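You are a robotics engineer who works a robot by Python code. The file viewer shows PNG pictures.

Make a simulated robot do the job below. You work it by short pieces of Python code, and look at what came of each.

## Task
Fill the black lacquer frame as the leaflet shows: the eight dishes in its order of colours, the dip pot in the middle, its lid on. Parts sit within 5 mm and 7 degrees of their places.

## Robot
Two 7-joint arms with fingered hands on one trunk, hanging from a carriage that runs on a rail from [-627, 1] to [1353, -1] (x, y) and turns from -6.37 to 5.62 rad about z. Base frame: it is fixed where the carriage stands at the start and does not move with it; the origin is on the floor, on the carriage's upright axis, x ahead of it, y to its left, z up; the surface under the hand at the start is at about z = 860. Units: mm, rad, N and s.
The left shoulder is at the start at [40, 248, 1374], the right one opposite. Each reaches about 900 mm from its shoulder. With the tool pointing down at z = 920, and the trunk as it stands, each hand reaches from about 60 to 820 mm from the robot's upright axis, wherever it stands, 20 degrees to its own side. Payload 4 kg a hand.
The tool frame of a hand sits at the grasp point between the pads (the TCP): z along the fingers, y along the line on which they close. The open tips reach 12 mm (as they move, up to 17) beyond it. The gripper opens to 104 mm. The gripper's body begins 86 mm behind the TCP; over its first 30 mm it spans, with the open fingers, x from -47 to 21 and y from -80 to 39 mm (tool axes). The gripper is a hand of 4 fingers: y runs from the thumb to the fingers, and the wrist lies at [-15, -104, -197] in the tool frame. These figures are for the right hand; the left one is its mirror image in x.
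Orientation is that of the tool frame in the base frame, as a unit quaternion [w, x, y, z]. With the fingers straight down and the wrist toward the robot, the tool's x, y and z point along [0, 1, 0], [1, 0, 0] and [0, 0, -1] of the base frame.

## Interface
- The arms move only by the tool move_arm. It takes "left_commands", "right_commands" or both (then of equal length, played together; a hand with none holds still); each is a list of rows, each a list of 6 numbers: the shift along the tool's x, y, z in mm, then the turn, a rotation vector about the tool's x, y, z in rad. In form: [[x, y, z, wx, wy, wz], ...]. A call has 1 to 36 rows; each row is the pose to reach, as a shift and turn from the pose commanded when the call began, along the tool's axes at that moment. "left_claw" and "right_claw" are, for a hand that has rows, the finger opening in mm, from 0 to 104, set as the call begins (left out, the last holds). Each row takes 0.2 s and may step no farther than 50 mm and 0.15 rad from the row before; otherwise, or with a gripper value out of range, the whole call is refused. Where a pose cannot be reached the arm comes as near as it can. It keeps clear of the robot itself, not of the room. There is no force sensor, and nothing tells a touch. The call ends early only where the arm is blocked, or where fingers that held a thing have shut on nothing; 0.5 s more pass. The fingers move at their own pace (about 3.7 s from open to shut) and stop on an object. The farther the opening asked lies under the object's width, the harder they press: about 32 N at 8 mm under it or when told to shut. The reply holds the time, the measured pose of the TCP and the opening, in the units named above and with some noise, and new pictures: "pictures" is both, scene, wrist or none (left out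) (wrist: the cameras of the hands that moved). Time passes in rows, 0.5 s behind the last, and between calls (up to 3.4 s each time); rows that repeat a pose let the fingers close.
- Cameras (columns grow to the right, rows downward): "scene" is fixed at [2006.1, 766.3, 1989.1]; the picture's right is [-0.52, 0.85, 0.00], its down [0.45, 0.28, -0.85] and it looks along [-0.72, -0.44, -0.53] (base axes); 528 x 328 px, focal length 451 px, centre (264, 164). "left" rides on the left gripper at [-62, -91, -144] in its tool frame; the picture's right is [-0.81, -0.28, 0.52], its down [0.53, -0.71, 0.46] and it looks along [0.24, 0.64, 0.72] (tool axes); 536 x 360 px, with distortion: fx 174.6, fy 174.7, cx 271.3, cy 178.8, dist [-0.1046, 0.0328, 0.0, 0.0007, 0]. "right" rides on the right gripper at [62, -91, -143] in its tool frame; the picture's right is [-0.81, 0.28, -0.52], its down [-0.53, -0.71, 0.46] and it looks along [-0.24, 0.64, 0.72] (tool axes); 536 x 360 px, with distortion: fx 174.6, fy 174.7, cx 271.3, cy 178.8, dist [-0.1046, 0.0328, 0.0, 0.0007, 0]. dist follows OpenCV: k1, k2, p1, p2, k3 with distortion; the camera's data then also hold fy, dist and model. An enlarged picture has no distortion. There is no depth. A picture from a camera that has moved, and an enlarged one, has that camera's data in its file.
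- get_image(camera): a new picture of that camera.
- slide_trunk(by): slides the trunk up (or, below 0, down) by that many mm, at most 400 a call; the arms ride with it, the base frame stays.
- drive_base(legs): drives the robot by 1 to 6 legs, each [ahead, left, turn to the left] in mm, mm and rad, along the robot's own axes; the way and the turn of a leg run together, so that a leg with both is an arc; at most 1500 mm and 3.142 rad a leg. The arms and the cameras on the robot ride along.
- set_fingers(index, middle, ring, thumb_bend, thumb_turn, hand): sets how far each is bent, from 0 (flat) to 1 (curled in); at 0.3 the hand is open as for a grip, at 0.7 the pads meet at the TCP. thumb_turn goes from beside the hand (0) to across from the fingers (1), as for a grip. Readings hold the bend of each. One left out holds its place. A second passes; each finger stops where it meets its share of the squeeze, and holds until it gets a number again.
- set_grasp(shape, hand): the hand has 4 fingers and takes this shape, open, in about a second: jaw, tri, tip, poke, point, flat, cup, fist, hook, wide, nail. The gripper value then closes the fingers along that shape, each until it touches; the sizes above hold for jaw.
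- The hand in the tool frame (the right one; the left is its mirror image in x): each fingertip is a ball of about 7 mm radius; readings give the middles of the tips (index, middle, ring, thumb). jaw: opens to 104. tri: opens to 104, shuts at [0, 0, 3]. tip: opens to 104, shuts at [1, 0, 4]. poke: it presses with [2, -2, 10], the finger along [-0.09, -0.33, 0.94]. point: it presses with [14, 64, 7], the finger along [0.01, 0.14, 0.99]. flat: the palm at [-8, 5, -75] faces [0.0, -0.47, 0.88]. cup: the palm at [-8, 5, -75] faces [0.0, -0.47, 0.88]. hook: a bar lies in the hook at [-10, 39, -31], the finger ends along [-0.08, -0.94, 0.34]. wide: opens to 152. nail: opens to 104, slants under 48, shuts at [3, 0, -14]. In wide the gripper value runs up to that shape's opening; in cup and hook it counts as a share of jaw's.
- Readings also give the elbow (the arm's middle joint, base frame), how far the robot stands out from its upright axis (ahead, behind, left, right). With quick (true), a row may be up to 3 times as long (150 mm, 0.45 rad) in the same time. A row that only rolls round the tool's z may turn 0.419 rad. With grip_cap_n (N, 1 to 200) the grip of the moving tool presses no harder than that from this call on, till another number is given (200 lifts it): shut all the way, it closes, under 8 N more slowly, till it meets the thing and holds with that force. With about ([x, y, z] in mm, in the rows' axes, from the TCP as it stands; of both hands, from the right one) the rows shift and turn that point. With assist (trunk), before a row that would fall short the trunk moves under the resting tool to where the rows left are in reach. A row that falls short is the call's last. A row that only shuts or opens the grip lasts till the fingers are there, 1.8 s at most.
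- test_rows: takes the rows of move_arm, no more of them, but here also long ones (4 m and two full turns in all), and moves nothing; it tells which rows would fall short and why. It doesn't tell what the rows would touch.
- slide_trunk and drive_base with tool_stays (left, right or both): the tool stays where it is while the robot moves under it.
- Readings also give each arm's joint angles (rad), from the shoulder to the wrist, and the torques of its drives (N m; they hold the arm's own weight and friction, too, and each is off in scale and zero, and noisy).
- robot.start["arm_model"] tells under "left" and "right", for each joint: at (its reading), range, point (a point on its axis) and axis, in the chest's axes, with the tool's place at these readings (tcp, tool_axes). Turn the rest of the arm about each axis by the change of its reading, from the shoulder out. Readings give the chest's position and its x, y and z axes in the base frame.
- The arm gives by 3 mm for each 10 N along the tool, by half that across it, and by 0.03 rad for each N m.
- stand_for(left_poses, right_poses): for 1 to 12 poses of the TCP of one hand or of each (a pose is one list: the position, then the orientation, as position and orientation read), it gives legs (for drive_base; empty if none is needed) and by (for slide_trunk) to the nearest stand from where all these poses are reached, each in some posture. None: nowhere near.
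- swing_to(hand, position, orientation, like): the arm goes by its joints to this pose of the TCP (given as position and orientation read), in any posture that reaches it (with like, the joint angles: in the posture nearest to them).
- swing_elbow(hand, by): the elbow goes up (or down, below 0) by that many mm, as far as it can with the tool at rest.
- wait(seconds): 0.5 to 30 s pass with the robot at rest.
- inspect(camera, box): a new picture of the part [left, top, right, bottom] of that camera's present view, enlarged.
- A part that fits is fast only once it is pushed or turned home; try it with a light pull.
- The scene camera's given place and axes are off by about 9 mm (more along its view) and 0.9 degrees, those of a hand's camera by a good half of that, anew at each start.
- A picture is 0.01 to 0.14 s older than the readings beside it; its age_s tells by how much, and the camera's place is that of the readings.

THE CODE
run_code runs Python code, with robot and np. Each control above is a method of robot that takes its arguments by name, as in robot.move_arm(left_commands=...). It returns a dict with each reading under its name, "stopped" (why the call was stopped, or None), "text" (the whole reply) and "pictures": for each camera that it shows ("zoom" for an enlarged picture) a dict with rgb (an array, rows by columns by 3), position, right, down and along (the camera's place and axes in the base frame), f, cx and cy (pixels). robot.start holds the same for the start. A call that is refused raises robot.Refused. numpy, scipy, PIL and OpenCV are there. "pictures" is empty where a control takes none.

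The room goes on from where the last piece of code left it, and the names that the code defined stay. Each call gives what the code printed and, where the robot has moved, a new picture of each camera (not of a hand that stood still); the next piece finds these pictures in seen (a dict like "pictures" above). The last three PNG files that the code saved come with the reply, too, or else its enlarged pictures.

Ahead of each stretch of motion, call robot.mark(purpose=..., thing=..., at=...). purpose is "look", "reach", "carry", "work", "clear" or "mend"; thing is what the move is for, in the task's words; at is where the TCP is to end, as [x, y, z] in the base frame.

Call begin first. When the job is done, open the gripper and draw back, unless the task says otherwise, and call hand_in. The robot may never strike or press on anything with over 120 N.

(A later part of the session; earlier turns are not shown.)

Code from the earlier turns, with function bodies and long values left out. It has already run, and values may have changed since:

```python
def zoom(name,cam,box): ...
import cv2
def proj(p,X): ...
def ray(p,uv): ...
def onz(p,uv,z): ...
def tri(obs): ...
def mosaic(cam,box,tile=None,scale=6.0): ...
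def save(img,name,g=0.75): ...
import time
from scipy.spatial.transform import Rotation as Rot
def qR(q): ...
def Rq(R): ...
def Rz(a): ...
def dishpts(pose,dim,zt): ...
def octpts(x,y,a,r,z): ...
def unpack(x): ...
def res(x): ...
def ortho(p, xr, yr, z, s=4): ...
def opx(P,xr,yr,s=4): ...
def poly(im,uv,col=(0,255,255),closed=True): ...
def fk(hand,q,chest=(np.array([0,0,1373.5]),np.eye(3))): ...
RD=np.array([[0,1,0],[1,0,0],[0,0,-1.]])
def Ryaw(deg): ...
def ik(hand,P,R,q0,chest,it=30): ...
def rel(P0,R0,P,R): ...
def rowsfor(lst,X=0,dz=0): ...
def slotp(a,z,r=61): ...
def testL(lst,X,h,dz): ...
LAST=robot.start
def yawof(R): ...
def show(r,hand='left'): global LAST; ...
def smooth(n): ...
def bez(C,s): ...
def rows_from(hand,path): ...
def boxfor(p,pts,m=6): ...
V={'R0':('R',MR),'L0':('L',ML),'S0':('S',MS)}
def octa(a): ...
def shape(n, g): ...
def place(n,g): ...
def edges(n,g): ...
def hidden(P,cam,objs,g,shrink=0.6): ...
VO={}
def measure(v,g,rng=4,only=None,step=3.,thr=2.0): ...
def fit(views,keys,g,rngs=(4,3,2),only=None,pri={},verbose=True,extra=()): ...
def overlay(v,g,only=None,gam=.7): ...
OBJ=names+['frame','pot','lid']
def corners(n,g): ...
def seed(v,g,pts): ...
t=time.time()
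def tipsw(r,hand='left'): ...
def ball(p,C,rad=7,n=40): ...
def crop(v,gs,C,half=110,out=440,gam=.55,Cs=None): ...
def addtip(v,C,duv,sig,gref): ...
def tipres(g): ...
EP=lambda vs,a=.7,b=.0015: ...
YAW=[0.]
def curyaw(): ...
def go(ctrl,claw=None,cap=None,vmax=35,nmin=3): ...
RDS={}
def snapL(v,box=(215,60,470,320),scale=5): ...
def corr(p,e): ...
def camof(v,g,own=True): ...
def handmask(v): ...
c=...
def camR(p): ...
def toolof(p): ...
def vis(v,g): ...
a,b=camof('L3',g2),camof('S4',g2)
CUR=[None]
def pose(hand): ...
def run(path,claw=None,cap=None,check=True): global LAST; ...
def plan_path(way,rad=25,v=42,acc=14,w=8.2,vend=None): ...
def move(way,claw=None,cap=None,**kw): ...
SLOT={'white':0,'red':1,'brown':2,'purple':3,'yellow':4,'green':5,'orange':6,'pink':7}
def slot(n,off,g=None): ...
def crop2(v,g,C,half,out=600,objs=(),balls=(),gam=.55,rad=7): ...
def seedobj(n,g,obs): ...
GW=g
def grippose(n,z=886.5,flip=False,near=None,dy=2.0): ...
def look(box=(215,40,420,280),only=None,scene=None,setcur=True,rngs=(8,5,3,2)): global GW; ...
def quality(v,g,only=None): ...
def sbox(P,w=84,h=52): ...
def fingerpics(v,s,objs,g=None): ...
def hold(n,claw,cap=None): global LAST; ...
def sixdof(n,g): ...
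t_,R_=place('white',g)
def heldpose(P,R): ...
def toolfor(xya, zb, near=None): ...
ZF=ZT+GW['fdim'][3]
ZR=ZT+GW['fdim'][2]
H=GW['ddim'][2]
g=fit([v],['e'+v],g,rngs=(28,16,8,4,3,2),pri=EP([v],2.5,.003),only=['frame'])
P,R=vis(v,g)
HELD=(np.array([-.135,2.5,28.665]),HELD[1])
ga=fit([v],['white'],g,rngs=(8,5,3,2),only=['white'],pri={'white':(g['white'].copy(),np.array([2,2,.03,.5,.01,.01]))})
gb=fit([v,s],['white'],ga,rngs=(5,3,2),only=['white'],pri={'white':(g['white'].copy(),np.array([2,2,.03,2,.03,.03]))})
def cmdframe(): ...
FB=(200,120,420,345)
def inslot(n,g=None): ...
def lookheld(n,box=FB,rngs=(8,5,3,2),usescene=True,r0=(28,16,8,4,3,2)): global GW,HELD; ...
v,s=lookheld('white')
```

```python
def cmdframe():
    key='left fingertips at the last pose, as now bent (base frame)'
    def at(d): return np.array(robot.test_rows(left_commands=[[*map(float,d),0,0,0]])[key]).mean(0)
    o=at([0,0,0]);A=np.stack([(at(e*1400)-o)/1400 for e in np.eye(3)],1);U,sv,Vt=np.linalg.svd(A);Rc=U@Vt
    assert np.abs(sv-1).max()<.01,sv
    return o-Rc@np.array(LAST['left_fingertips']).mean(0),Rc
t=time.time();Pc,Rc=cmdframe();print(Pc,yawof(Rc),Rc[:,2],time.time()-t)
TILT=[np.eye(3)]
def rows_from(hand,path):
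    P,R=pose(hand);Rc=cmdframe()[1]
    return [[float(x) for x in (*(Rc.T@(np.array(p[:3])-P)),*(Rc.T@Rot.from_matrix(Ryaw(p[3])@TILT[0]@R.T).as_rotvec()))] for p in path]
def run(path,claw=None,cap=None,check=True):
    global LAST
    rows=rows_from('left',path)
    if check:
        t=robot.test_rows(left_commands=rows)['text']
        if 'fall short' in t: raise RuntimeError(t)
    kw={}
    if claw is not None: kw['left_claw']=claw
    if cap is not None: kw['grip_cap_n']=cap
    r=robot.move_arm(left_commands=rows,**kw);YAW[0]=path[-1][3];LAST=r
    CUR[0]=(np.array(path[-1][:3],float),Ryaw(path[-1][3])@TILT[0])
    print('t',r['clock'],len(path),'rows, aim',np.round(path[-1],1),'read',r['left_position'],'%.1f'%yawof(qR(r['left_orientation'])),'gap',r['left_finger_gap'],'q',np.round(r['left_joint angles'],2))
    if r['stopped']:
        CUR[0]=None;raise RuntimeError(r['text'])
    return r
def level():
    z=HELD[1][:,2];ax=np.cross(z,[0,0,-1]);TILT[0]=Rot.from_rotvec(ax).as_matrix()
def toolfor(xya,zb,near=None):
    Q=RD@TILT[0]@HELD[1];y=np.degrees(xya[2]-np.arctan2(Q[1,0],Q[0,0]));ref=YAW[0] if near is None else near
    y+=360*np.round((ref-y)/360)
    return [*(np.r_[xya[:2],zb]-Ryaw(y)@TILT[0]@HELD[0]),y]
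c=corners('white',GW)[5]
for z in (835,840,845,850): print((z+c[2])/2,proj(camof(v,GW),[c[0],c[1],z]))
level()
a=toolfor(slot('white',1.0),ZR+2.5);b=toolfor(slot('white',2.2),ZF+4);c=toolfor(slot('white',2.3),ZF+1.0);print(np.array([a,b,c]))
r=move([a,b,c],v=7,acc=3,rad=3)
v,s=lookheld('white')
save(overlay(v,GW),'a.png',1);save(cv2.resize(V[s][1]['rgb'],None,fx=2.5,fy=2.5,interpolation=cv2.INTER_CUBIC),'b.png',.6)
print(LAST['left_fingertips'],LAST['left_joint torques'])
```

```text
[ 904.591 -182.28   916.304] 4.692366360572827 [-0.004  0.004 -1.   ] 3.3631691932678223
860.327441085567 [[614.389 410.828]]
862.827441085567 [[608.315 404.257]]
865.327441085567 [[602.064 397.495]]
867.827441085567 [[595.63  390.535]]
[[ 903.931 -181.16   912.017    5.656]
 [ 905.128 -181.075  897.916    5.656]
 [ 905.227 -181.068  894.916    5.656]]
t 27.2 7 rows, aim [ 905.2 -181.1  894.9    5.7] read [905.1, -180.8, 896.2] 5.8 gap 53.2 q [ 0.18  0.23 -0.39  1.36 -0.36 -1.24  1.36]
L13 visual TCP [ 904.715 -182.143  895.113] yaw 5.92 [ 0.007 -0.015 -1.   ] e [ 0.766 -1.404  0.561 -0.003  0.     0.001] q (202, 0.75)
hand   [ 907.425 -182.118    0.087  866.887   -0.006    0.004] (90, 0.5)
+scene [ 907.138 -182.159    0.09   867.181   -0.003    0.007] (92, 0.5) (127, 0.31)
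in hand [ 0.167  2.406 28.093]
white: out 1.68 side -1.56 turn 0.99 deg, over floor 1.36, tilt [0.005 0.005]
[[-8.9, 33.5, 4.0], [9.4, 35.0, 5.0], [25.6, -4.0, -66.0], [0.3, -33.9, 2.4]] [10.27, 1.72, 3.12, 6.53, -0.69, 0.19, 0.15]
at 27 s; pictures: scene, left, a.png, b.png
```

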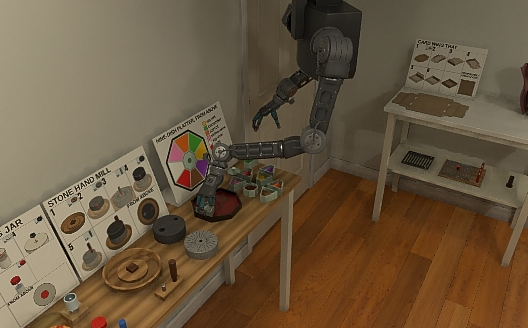

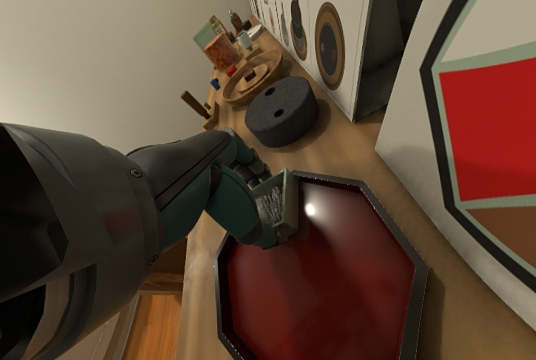

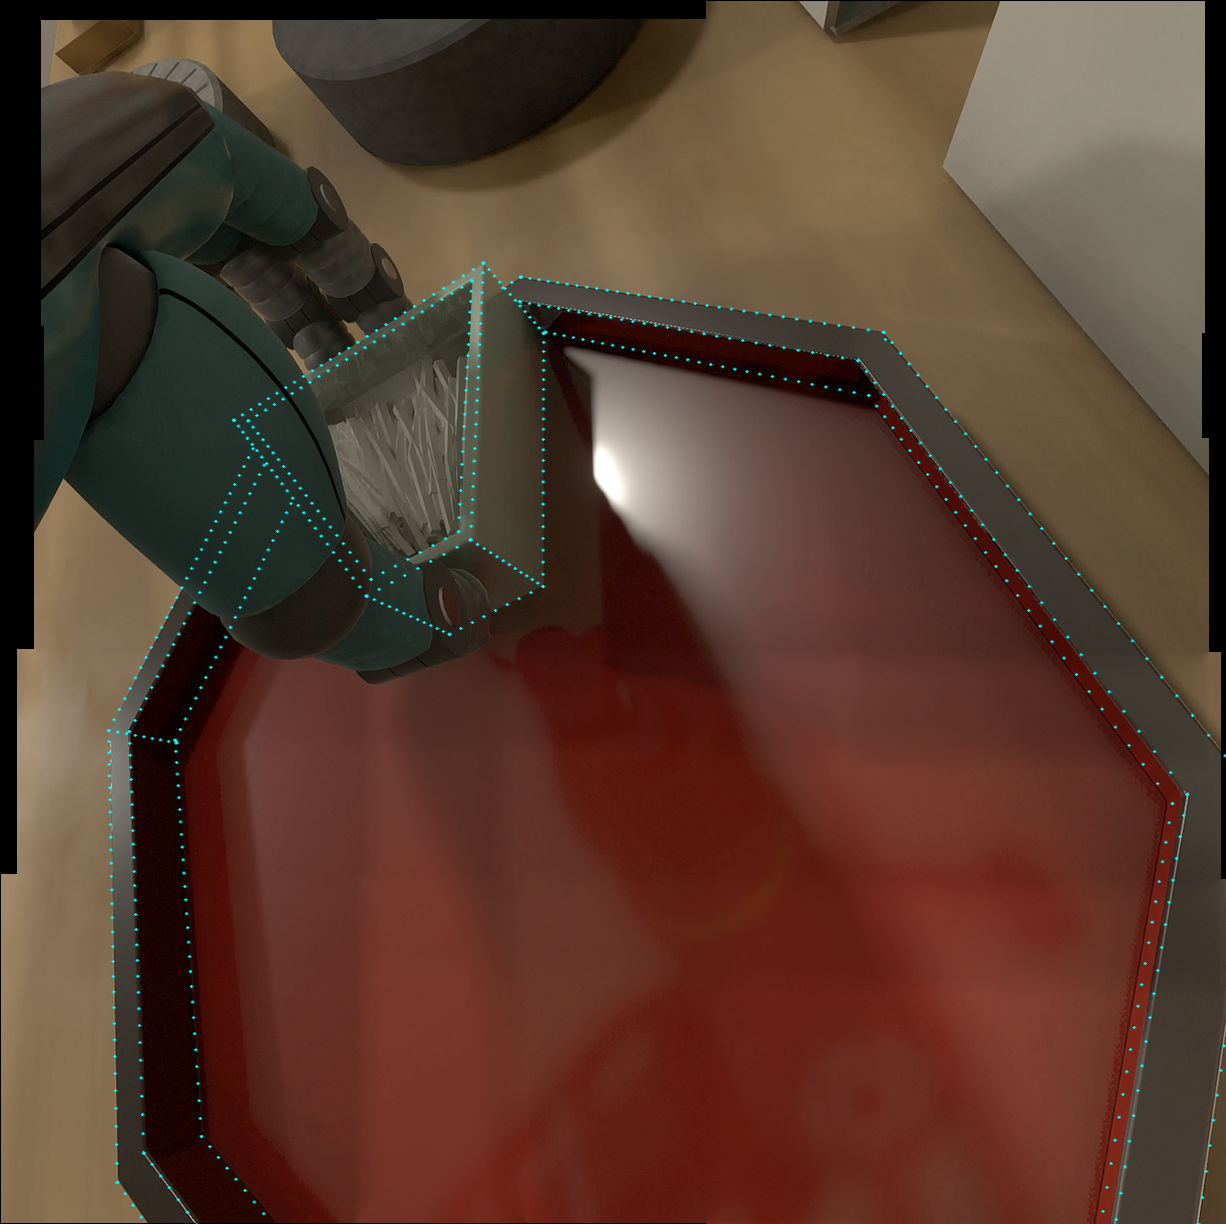

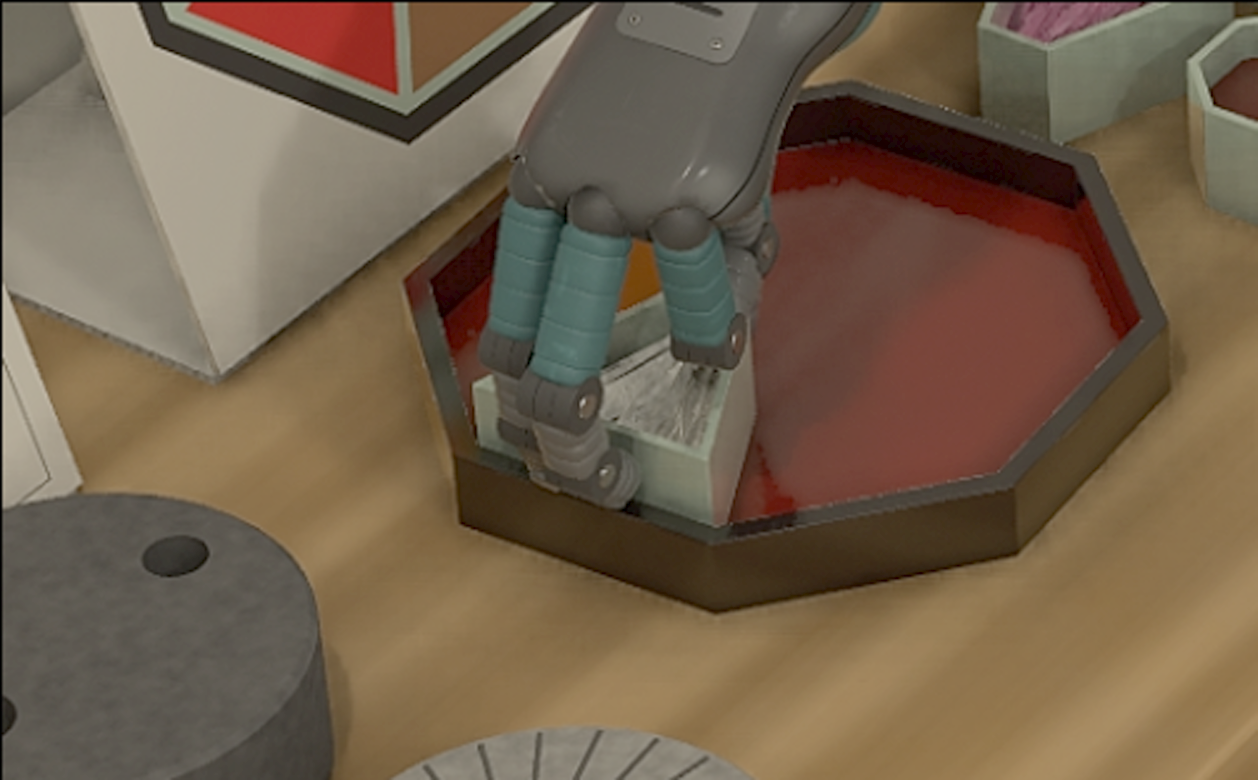

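```python
gs=fit([s],['white'],GW,rngs=(3,2),only=['white'],pri={'white':(GW['white'].copy(),np.array([2,2,.03,.2,.005,.005]))});inslot('white',gs)
c=toolfor(slot('white',2.3),ZF+0.5)
r=run([c])
v,s=lookheld('white')
```

```text
{'S13': (123, 0.3)}
white [ 907.1505 -182.3941    0.0965  867.0391   -0.0038    0.0057] +- [0.3257 0.2745 0.0059 0.1981 0.0043 0.0041]
white: out 1.53 side -1.80 turn 1.45 deg, over floor 1.36, tilt [0.005 0.004]
t 27.6 1 rows, aim [ 905.2 -180.6  894.3    4.9] read [903.3, -178.6, 894.3] 4.8 gap 53.2 q [ 0.17  0.24 -0.39  1.36 -0.35 -1.23  1.35]
L14 visual TCP [ 905.867 -180.12   894.98 ] yaw 4.81 [ 0.006 -0.013 -1.   ] e [ 2.333 -1.931  0.549 -0.003  0.001 -0.   ] q (202, 0.5)
hand   [ 908.355 -180.182    0.066  866.907   -0.005    0.006] (89, 0.5)
+scene [ 908.168 -180.158    0.069  867.109   -0.002    0.008] (91, 0.5) (119, 0.32)
in hand [ 0.123  2.234 27.985]
white: out 2.80 side 0.34 turn -0.22 deg, over floor 1.33, tilt [0.007 0.004]
at 28 s; pictures: scene, 435_zoom.png, 436_zoom.png, 437_zoom.png
```

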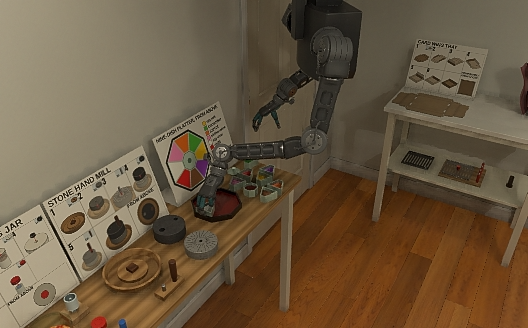

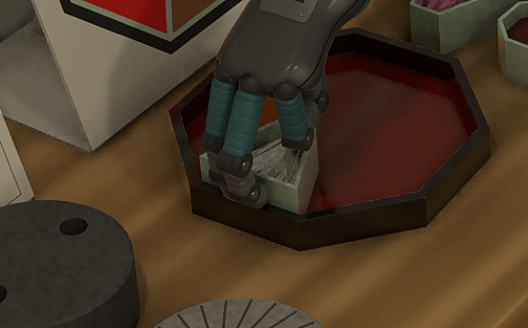

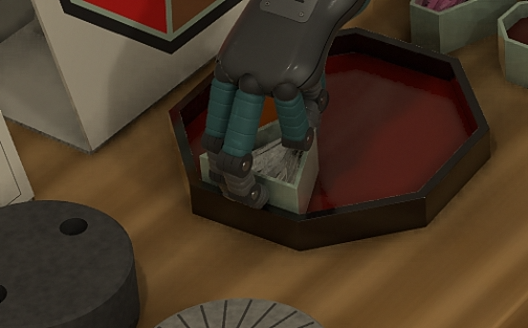

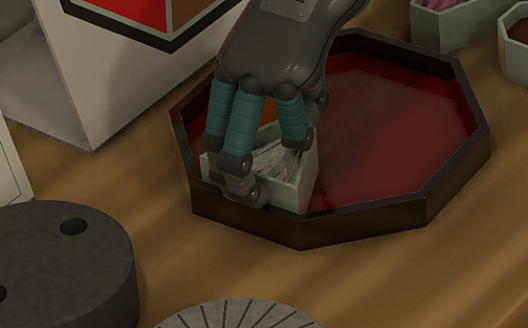

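```python
ZG=887.2
robot.mark(purpose='clear',thing='egg white dish',at=[905,-180,925])
hold(1,68)
def settle(n):
    GW[n]=np.r_[GW[n][:3],ZF,0,0]
settle('white')
def reach(n,claw=68,flip=False,near=None,z=None,hover=24,via=()):
    gp=grippose(n,z or ZG,flip,near,dy=2.5);P=CUR[0][0];y=curyaw();TILT[0]=np.eye(3)
    robot.mark(purpose='reach',thing=WORD[n],at=[float(x) for x in gp[:3]])
    move([[P[0],P[1],932,y],*via,[gp[0],gp[1],930,gp[3]],[gp[0],gp[1],gp[2]+hover,gp[3]]],claw=claw,rad=[12]+[60]*len(via)+[25],v=42,acc=10)
    return gp
WORD={'white':'egg white dish','red':'chilli dish','brown':'beef dish','purple':'purple cabbage dish','yellow':'egg yolk dish','green':'cucumber dish','orange':'carrot dish','pink':'pickled radish dish','pot':'dip pot','lid':'lid'}
gp=reach('red')
v,s=look(scene=[185,175,269,227],rngs=(16,8,4,3,2))
g=fit([v,s],['white','frame'],GW,rngs=(3,2),only=['white','frame'],pri={'white':(GW['white'].copy(),np.array([2,2,.03,2,.003,.003]))});inslot('white',g)
save(overlay(v,g),'a.png',1)
```

```text
t 28.8 None gap 68.9 [[-8.8, 40.8, 3.4], [8.9, 41.2, 3.6], [25.4, -6.8, -57.3], [0.3, -42.6, 2.5]] [0.43, 0.44, 0.96, 0.44, 0.99]
t 32.5 16 rows, aim [ 603.  -195.3  911.2   -0.2] read [602.5, -194.1, 912.5] -0.3 gap 68.9 q [-0.11  0.13 -0.88  1.72 -0.65 -1.61  1.66]
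L15 visual TCP [ 601.398 -195.133  912.124] yaw -0.34 [ 0.004 -0.003 -1.   ] e [ 0.452 -0.211 -0.955  0.001  0.     0.   ] q (913, 0.35)
{'L15': (458, 0.25), 'S15': (768, 0.25)}
white [ 907.9149 -180.1372    0.0742  865.8045   -0.0004   -0.0006] +- [0.1528 0.1163 0.0032 0.0767 0.0024 0.0022]
frame [ 847.5915 -184.8134    0.0698] +- [0.0861 0.0668 0.0017]
white: out 2.46 side 0.46 turn 0.26 deg, over floor 0.13, tilt [-0.001  0.   ]
at 32 s; pictures: scene, left, a.png
```

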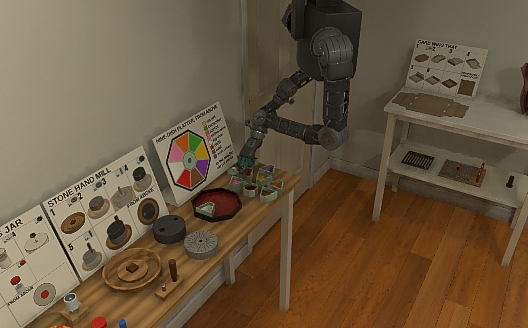

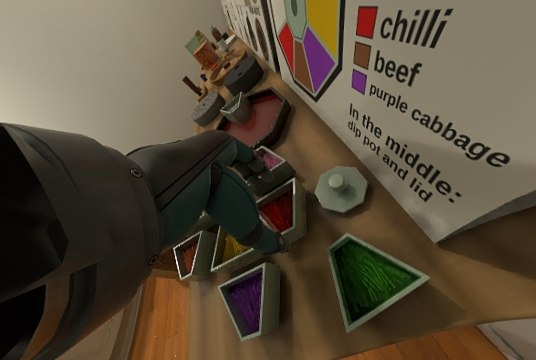

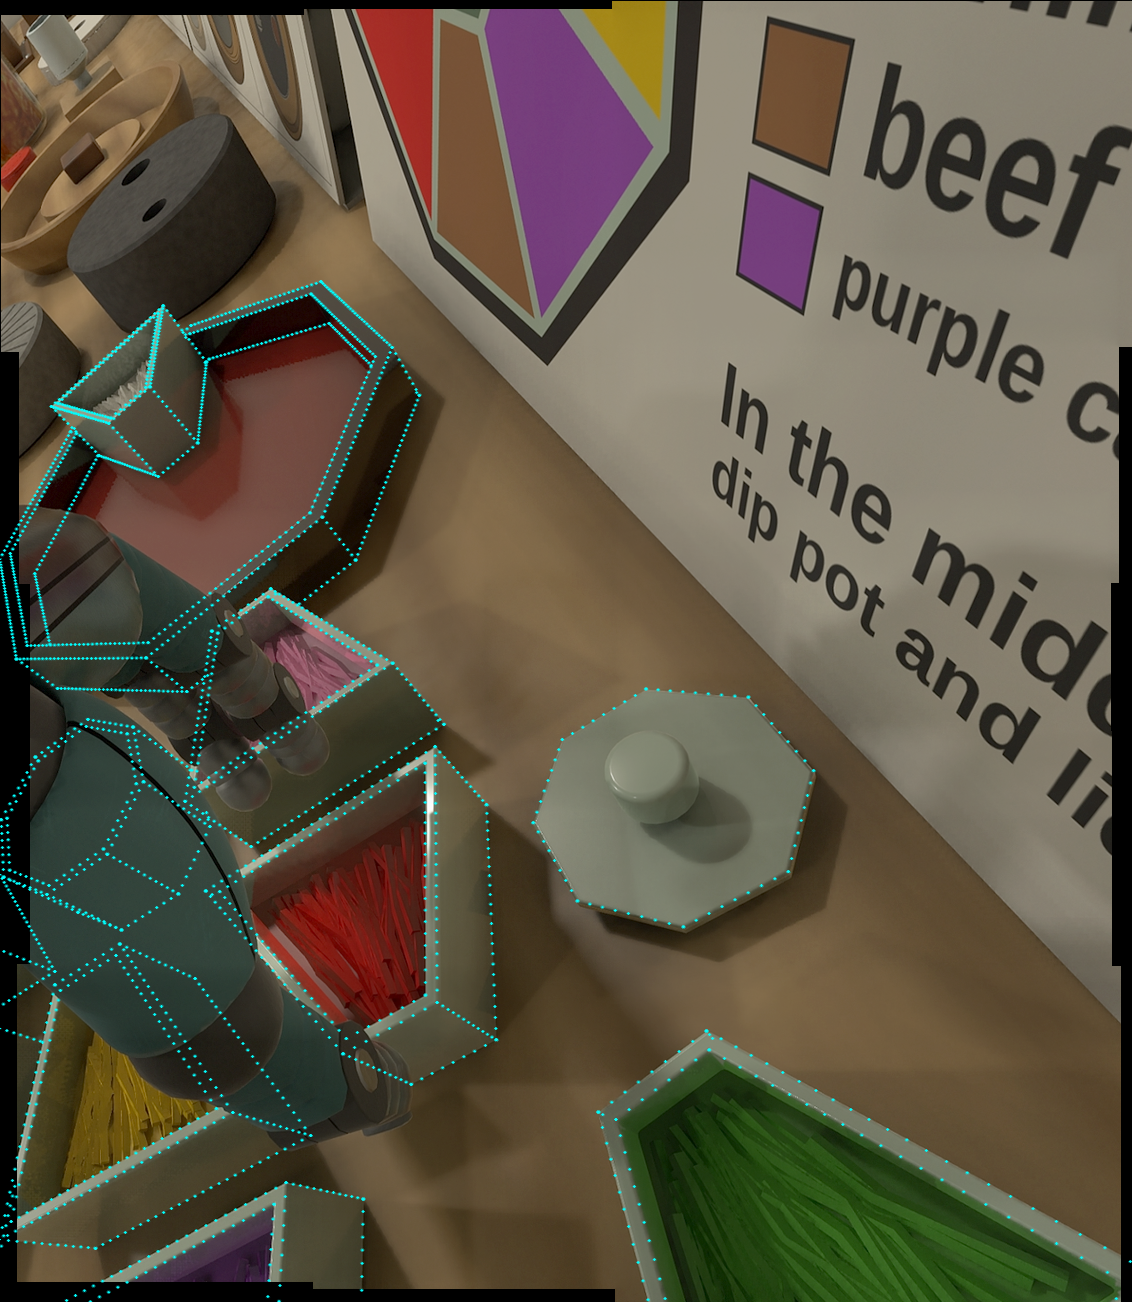

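```python
GW['white']=g['white'];settle('white')
def grab(n,gp,box=(215,100,440,340),cap=9,claw=44,usescene=False):
    global HELD,GW
    move([[gp[0],gp[1],gp[2]+19,gp[3]],gp],v=10,acc=5,rad=3)
    hold(3,claw,cap)
    v,s=look(box,only=[o for o in OBJ if o!=n],scene=sbox(gp[:3]),rngs=(16,8,4,3,2))
    GW[n]=h=sixdof(n,GW)
    GW=fit([v],[n],GW,rngs=(10,6,3,2),only=[n],pri={n:(h,np.array([2,2,.03,.2,.005,.005]))})
    P,R=CUR[0];t_,R_=place(n,GW);HELD=(R.T@(t_-P),R.T@R_);print('moved',GW[n]-h,'in hand',HELD[0])
    return v,s
v,s=grab('red',gp)
save(fingerpics(v,s,['red']),'a.png',1)
V['R3']=('R',mosaic('right',[60,2,220,110],scale=6));VO['R3']=list(OBJ);GW['eR3']=GW['eR2']
save(V['R3'][1]['rgb'],'b.png',.6);print(V['R3'][1]['position'],V['R2'][1]['position'])
```

```text
t 33.9 6 rows, aim [ 603.  -195.3  887.2   -0.2] read [603.0, -194.2, 887.3] -0.3 gap 68.8 q [-0.1   0.12 -0.88  1.63 -0.64 -1.55  1.7 ]
t 35.4 None gap 52.6 [[-8.9, 34.2, 3.7], [8.8, 32.5, 3.8], [25.0, -6.1, -63.7], [0.0, -34.8, 3.8]] [0.49, 0.5, 1.0, 0.5, 1.0]
L16 visual TCP [ 603.346 -194.758  886.461] yaw -0.34 [-0.001  0.004 -1.   ] e [ 0.249 -0.252 -0.758  0.001  0.001  0.002] q (581, 0.5)
{'L16': (92, 0.47)}
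red [ 605.2828 -195.2002   -0.0019  857.7168   -0.0015   -0.    ] +- [0.1876 0.127  0.0031 0.1776 0.0033 0.0029]
moved [-0.211  0.084  0.002  0.001 -0.001 -0.   ] in hand [-0.532  1.969 28.74 ]
[ 274.6 -171.2 1092.6] [ 274.6 -171.2 1092.6]
at 35 s; pictures: scene, left, a.png, b.png
```

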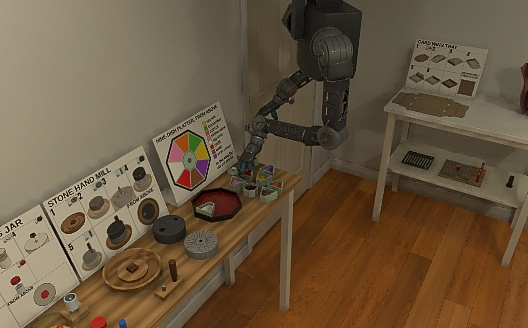

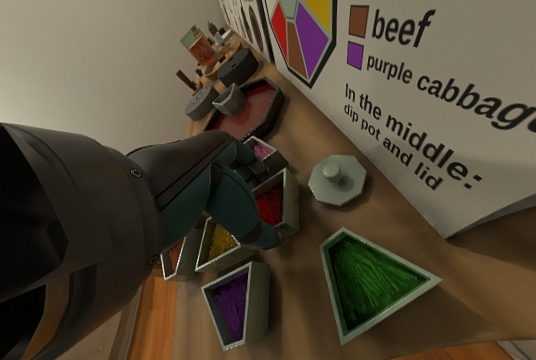

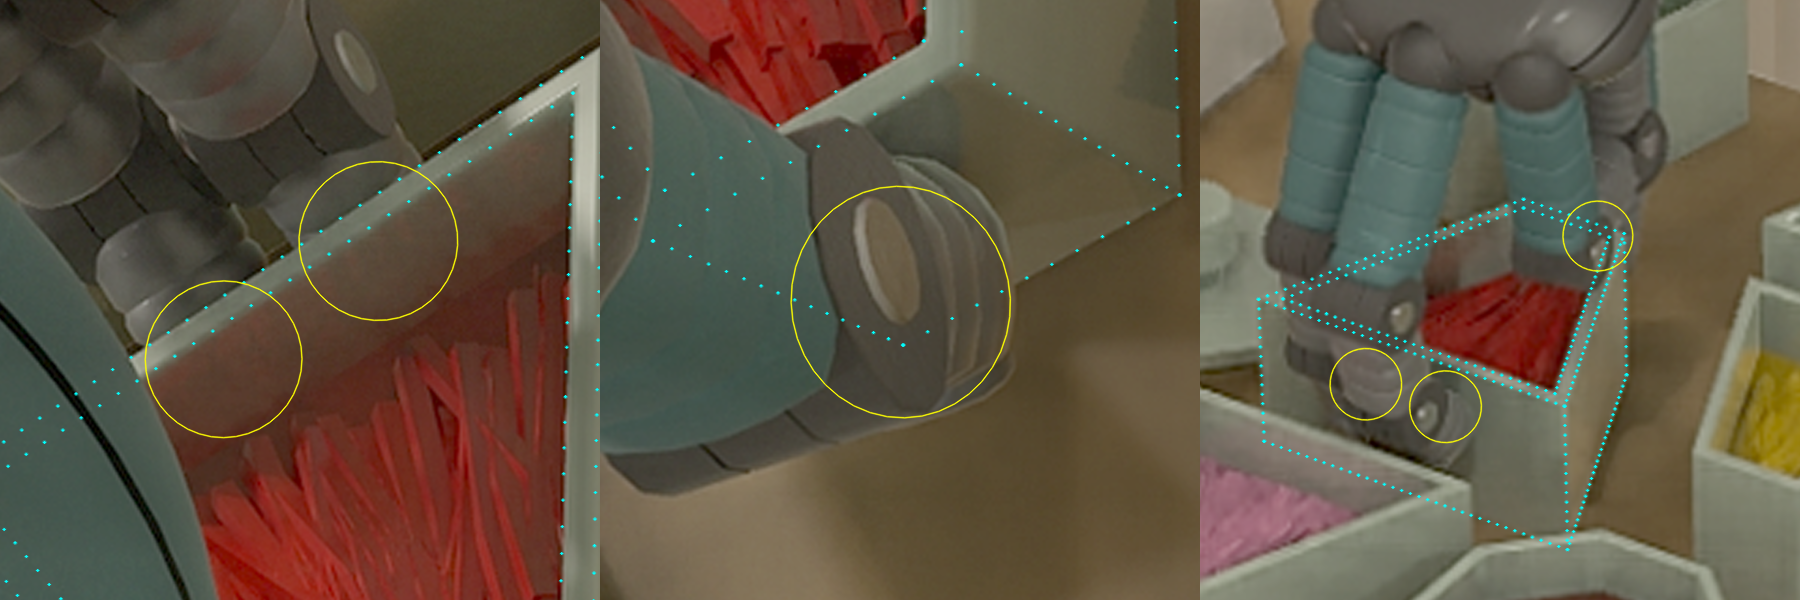

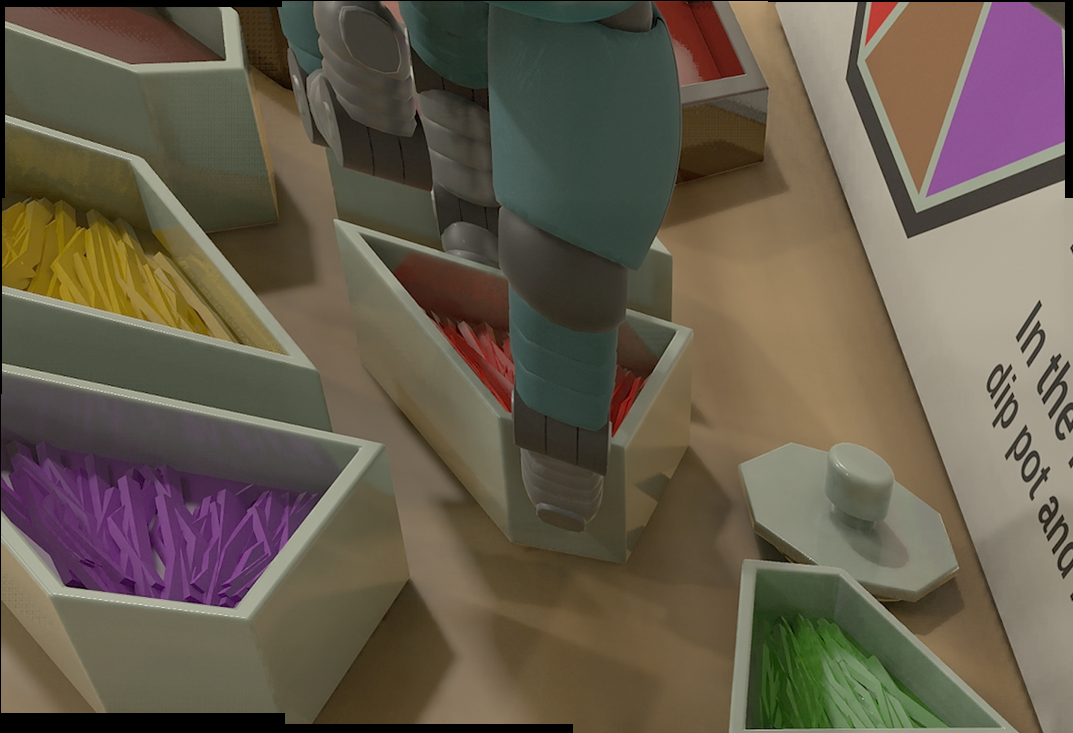

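```python
def carry(n,near=None,off=1.3,side=0,via=(),zb=None):
    s_=slot(n,off);s_[:2]+=side*np.array([-np.sin(s_[2]),np.cos(s_[2])])
    tg=toolfor(s_,zb or ZF+H+7,near);P=CUR[0][0];zc=ZF+H+13+HELD[0][2]
    robot.mark(purpose='carry',thing=WORD[n],at=[float(tg[0]),float(tg[1]),895.])
    move([[P[0],P[1],zc,curyaw()],*[[a[0],a[1],zc,a[2]] for a in via],[tg[0],tg[1],zc,tg[3]],tg],rad=[18]+[80]*len(via)+[25],v=34,acc=6)
    v,s=lookheld(n);pics(v,s);return v,s
def pics(v,s):
    a=overlay(v,GW);a=cv2.resize(a,None,fx=.75,fy=.75,interpolation=cv2.INTER_AREA)
    b=cv2.resize((255*(V[s][1]['rgb']/255.)**.6).astype(np.uint8),None,fx=1.8,fy=1.8,interpolation=cv2.INTER_CUBIC)
    h=max(a.shape[0],b.shape[0]);pad=lambda m:np.pad(m,((0,h-m.shape[0]),(0,0),(0,0)))
    save(np.hstack([pad(a),pad(b)]),'a.png',1)
v,s=carry('red',side=1)
```

```text
t 39.7 20 rows, aim [ 884.  -140.5  935.1   48.8] read [885.2, -139.3, 936.0] 49.0 gap 52.5 q [ 0.24  0.11 -0.29  1.36 -0.45 -1.76  1.84]
L17 visual TCP [ 887.154 -143.052  935.68 ] yaw 49.11 [-0.003  0.001 -1.   ] e [ 3.677 -0.629 -0.976 -0.002 -0.001 -0.001] q (503, 0.5)
hand   [ 888.71  -141.906    0.879  906.839    0.006    0.001] (105, 0.25)
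+scene [ 888.617 -141.976    0.879  906.983    0.008    0.002] (105, 0.25) (143, 0.25)
in hand [-0.492  1.85  28.767]
red: out 1.27 side -2.93 turn 1.29 deg, over floor 41.23, tilt [ 0.006 -0.003]
at 40 s; pictures: scene, left, a.png
```

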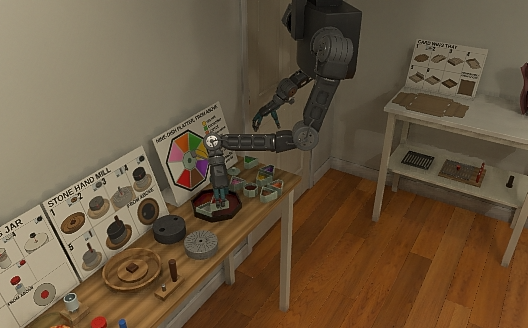

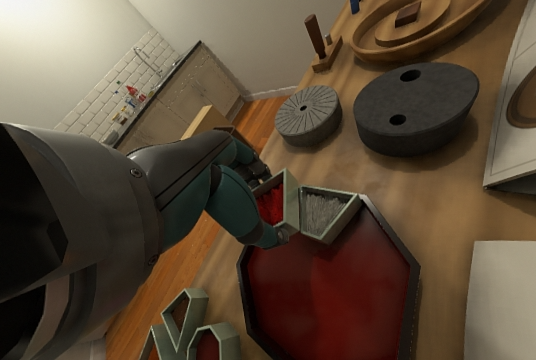

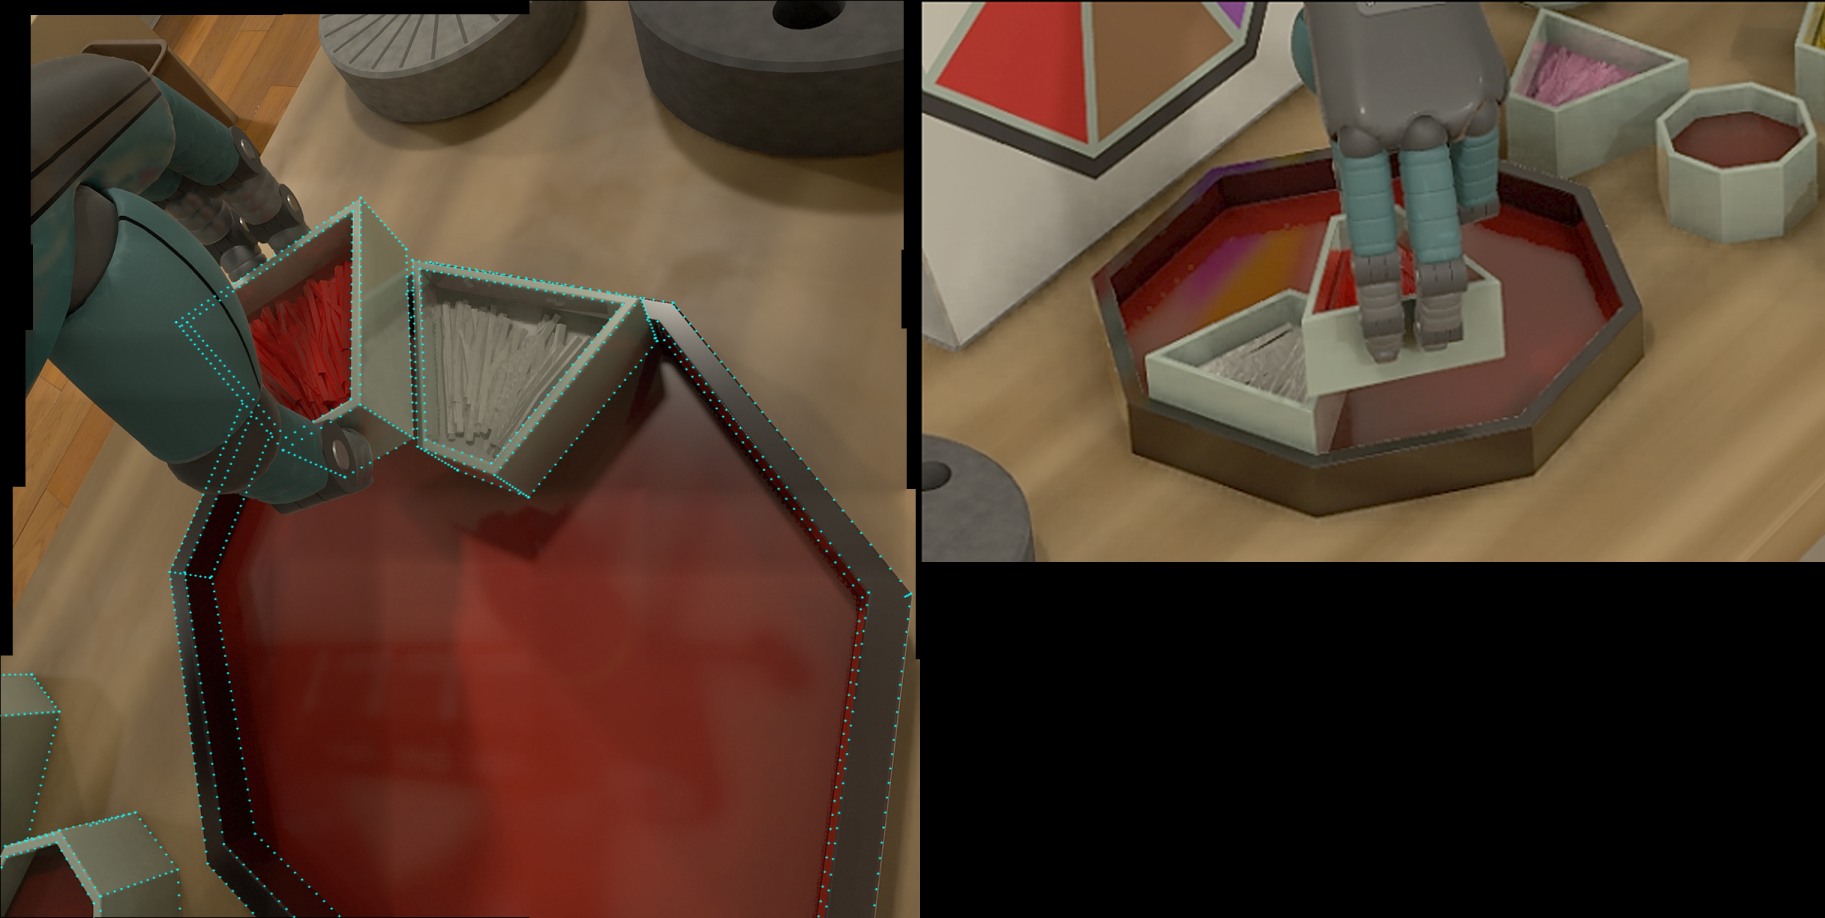

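```python
def sl(n,off,side=0):
    s_=slot(n,off);s_[:2]+=side*np.array([-np.sin(s_[2]),np.cos(s_[2])]);return s_
KIN=[]
def logkin():
    Pc,Rc=cmdframe();KIN.append((Pc,Rc,*CUR[0]));print('vis-cmd',CUR[0][0]-Pc,'yaw',yawof(Rc))
def lower(n,off=1.3,side=0,off2=2.2,side2=0,zend=4):
    logkin();level()
    way=[toolfor(sl(n,off,side),ZF+H+3),toolfor(sl(n,off,side),ZR-3),toolfor(sl(n,off2,side2),ZF+zend)]
    move(way,v=8,acc=3,rad=2)
    v,s=lookheld(n);pics(v,s);return v,s
v,s=lower('red',side=1.6,side2=.3)
```

```text
vis-cmd [ 2.183 -4.3    0.857] yaw 49.083573903181104
t 41.5 9 rows, aim [ 885.1 -140.1  898.4   47.8] read [883.4, -138.1, 898.8] 47.9 gap 52.1 q [ 0.23  0.1  -0.29  1.27 -0.46 -1.66  1.88]
L18 visual TCP [ 883.963 -140.643  899.833] yaw 48.15 [ 0.007 -0.017 -1.   ] e [ 0.455 -2.215 -2.294 -0.005  0.009 -0.006] q (339, 1.0)
hand   [ 885.77  -140.855    0.814  871.254   -0.011    0.   ] (39, 0.75)
+scene [ 885.386 -139.619    0.809  870.985    0.009   -0.007] (42, 0.75) (58, 0.87)
in hand [-0.465  1.608 28.713]
red: out 0.53 side 0.51 turn -2.61 deg, over floor 5.44, tilt [-0.003 -0.002]
at 42 s; pictures: scene, left, a.png
```

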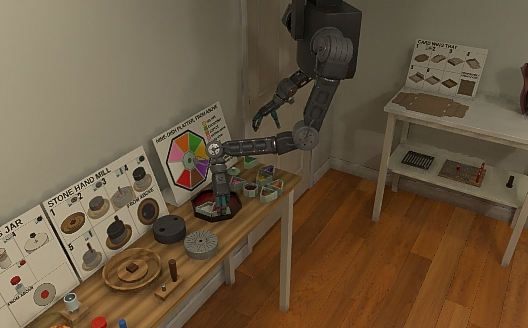

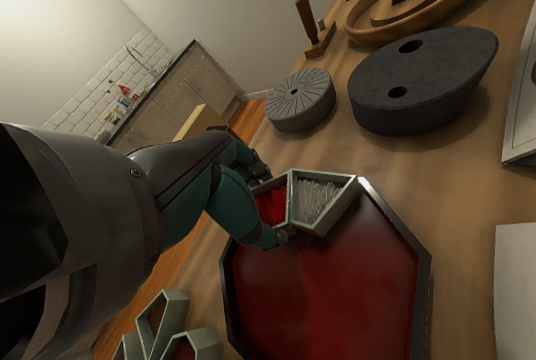

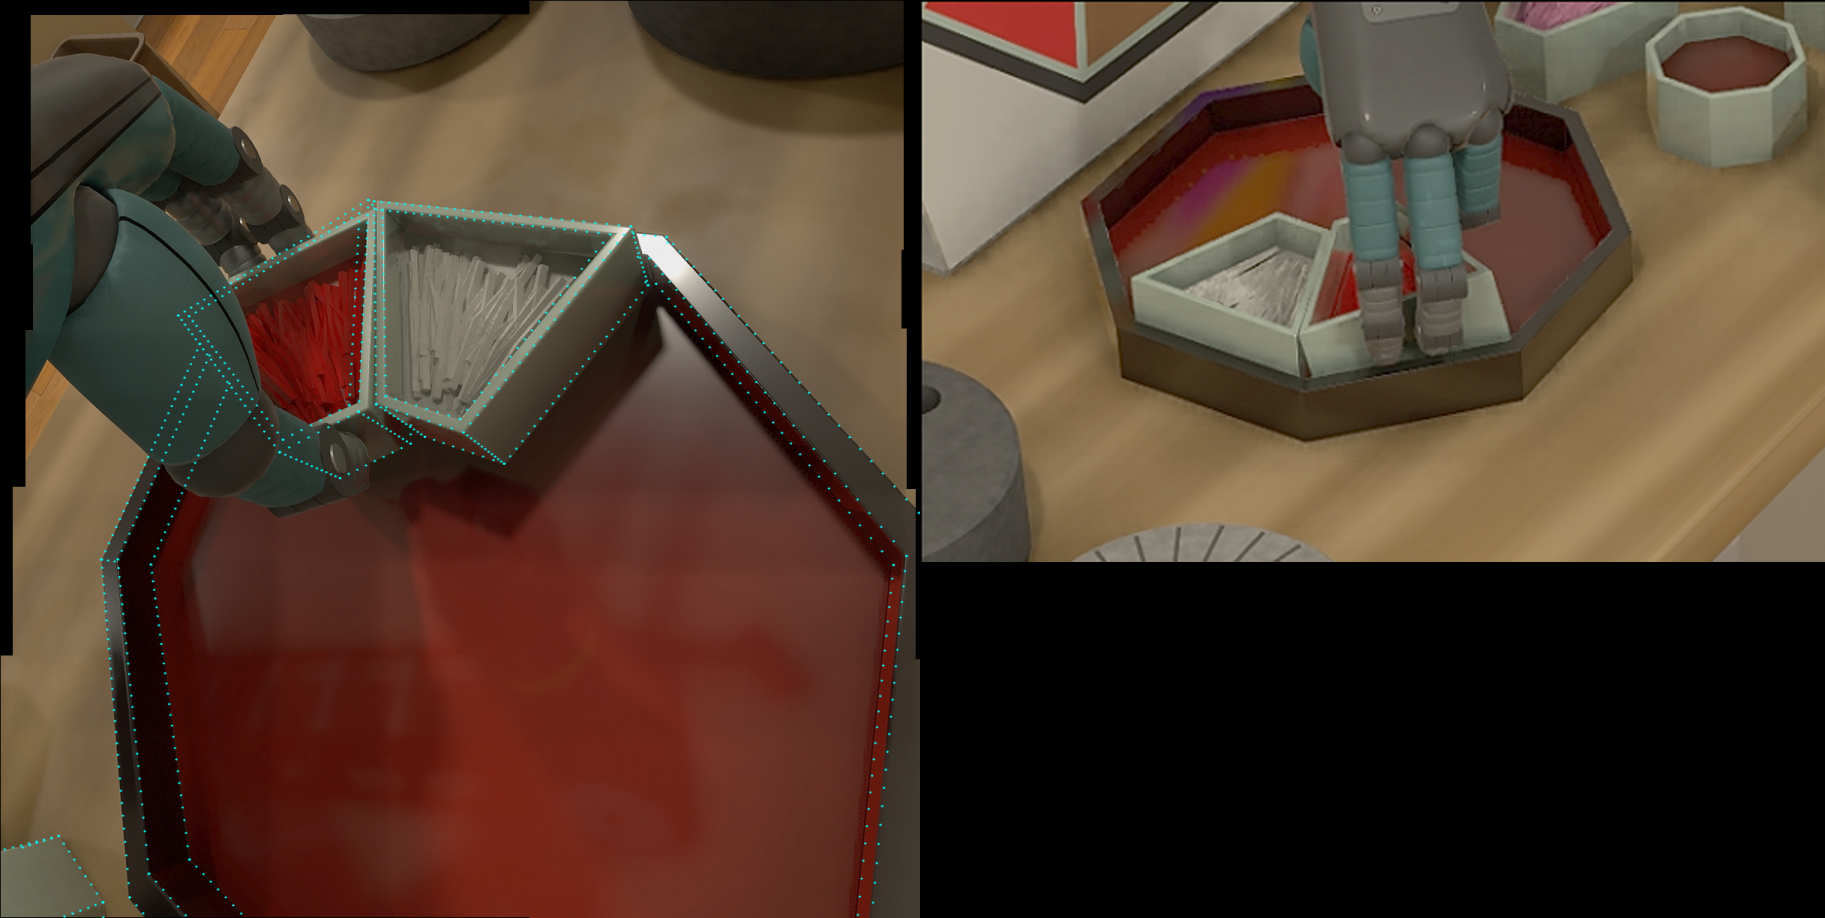

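```python
save(V[v][1]['rgb'],'a.png',.55)
im=V[s][1]['rgb'][80:260,80:400]
save(cv2.resize(im,None,fx=5,fy=5,interpolation=cv2.INTER_CUBIC),'b.png',.6)
print(LAST['left_fingertips'],LAST['left_joint torques'],RDS['L17']['left_joint torques'])
gs=fit([s],['white','frame'],GW,rngs=(4,3,2),only=['white','frame'],pri={'white':(GW['white'].copy(),np.array([2,2,.03,.1,.002,.002]))});inslot('white',gs)
```

```text
[[-9.2, 32.9, 4.3], [8.8, 32.5, 3.8], [25.3, -3.7, -65.9], [-0.2, -35.4, 3.1]] [8.68, 0.73, 1.84, 5.6, -0.48, -0.55, 0.04] [10.7, -0.07, 1.44, 6.74, -0.73, -0.17, 0.13]
{'S18': (640, 0.23)}
white [ 907.8113 -181.7873    0.0591  865.6837   -0.0001    0.0003] +- [0.2094 0.2308 0.0067 0.0998 0.002  0.0019]
frame [ 847.5474 -184.8324    0.0699] +- [0.1275 0.1236 0.003 ]
white: out 2.29 side -1.17 turn -0.62 deg, over floor 0.01, tilt [0. 0.]
at 42 s; pictures: a.png, b.png
```

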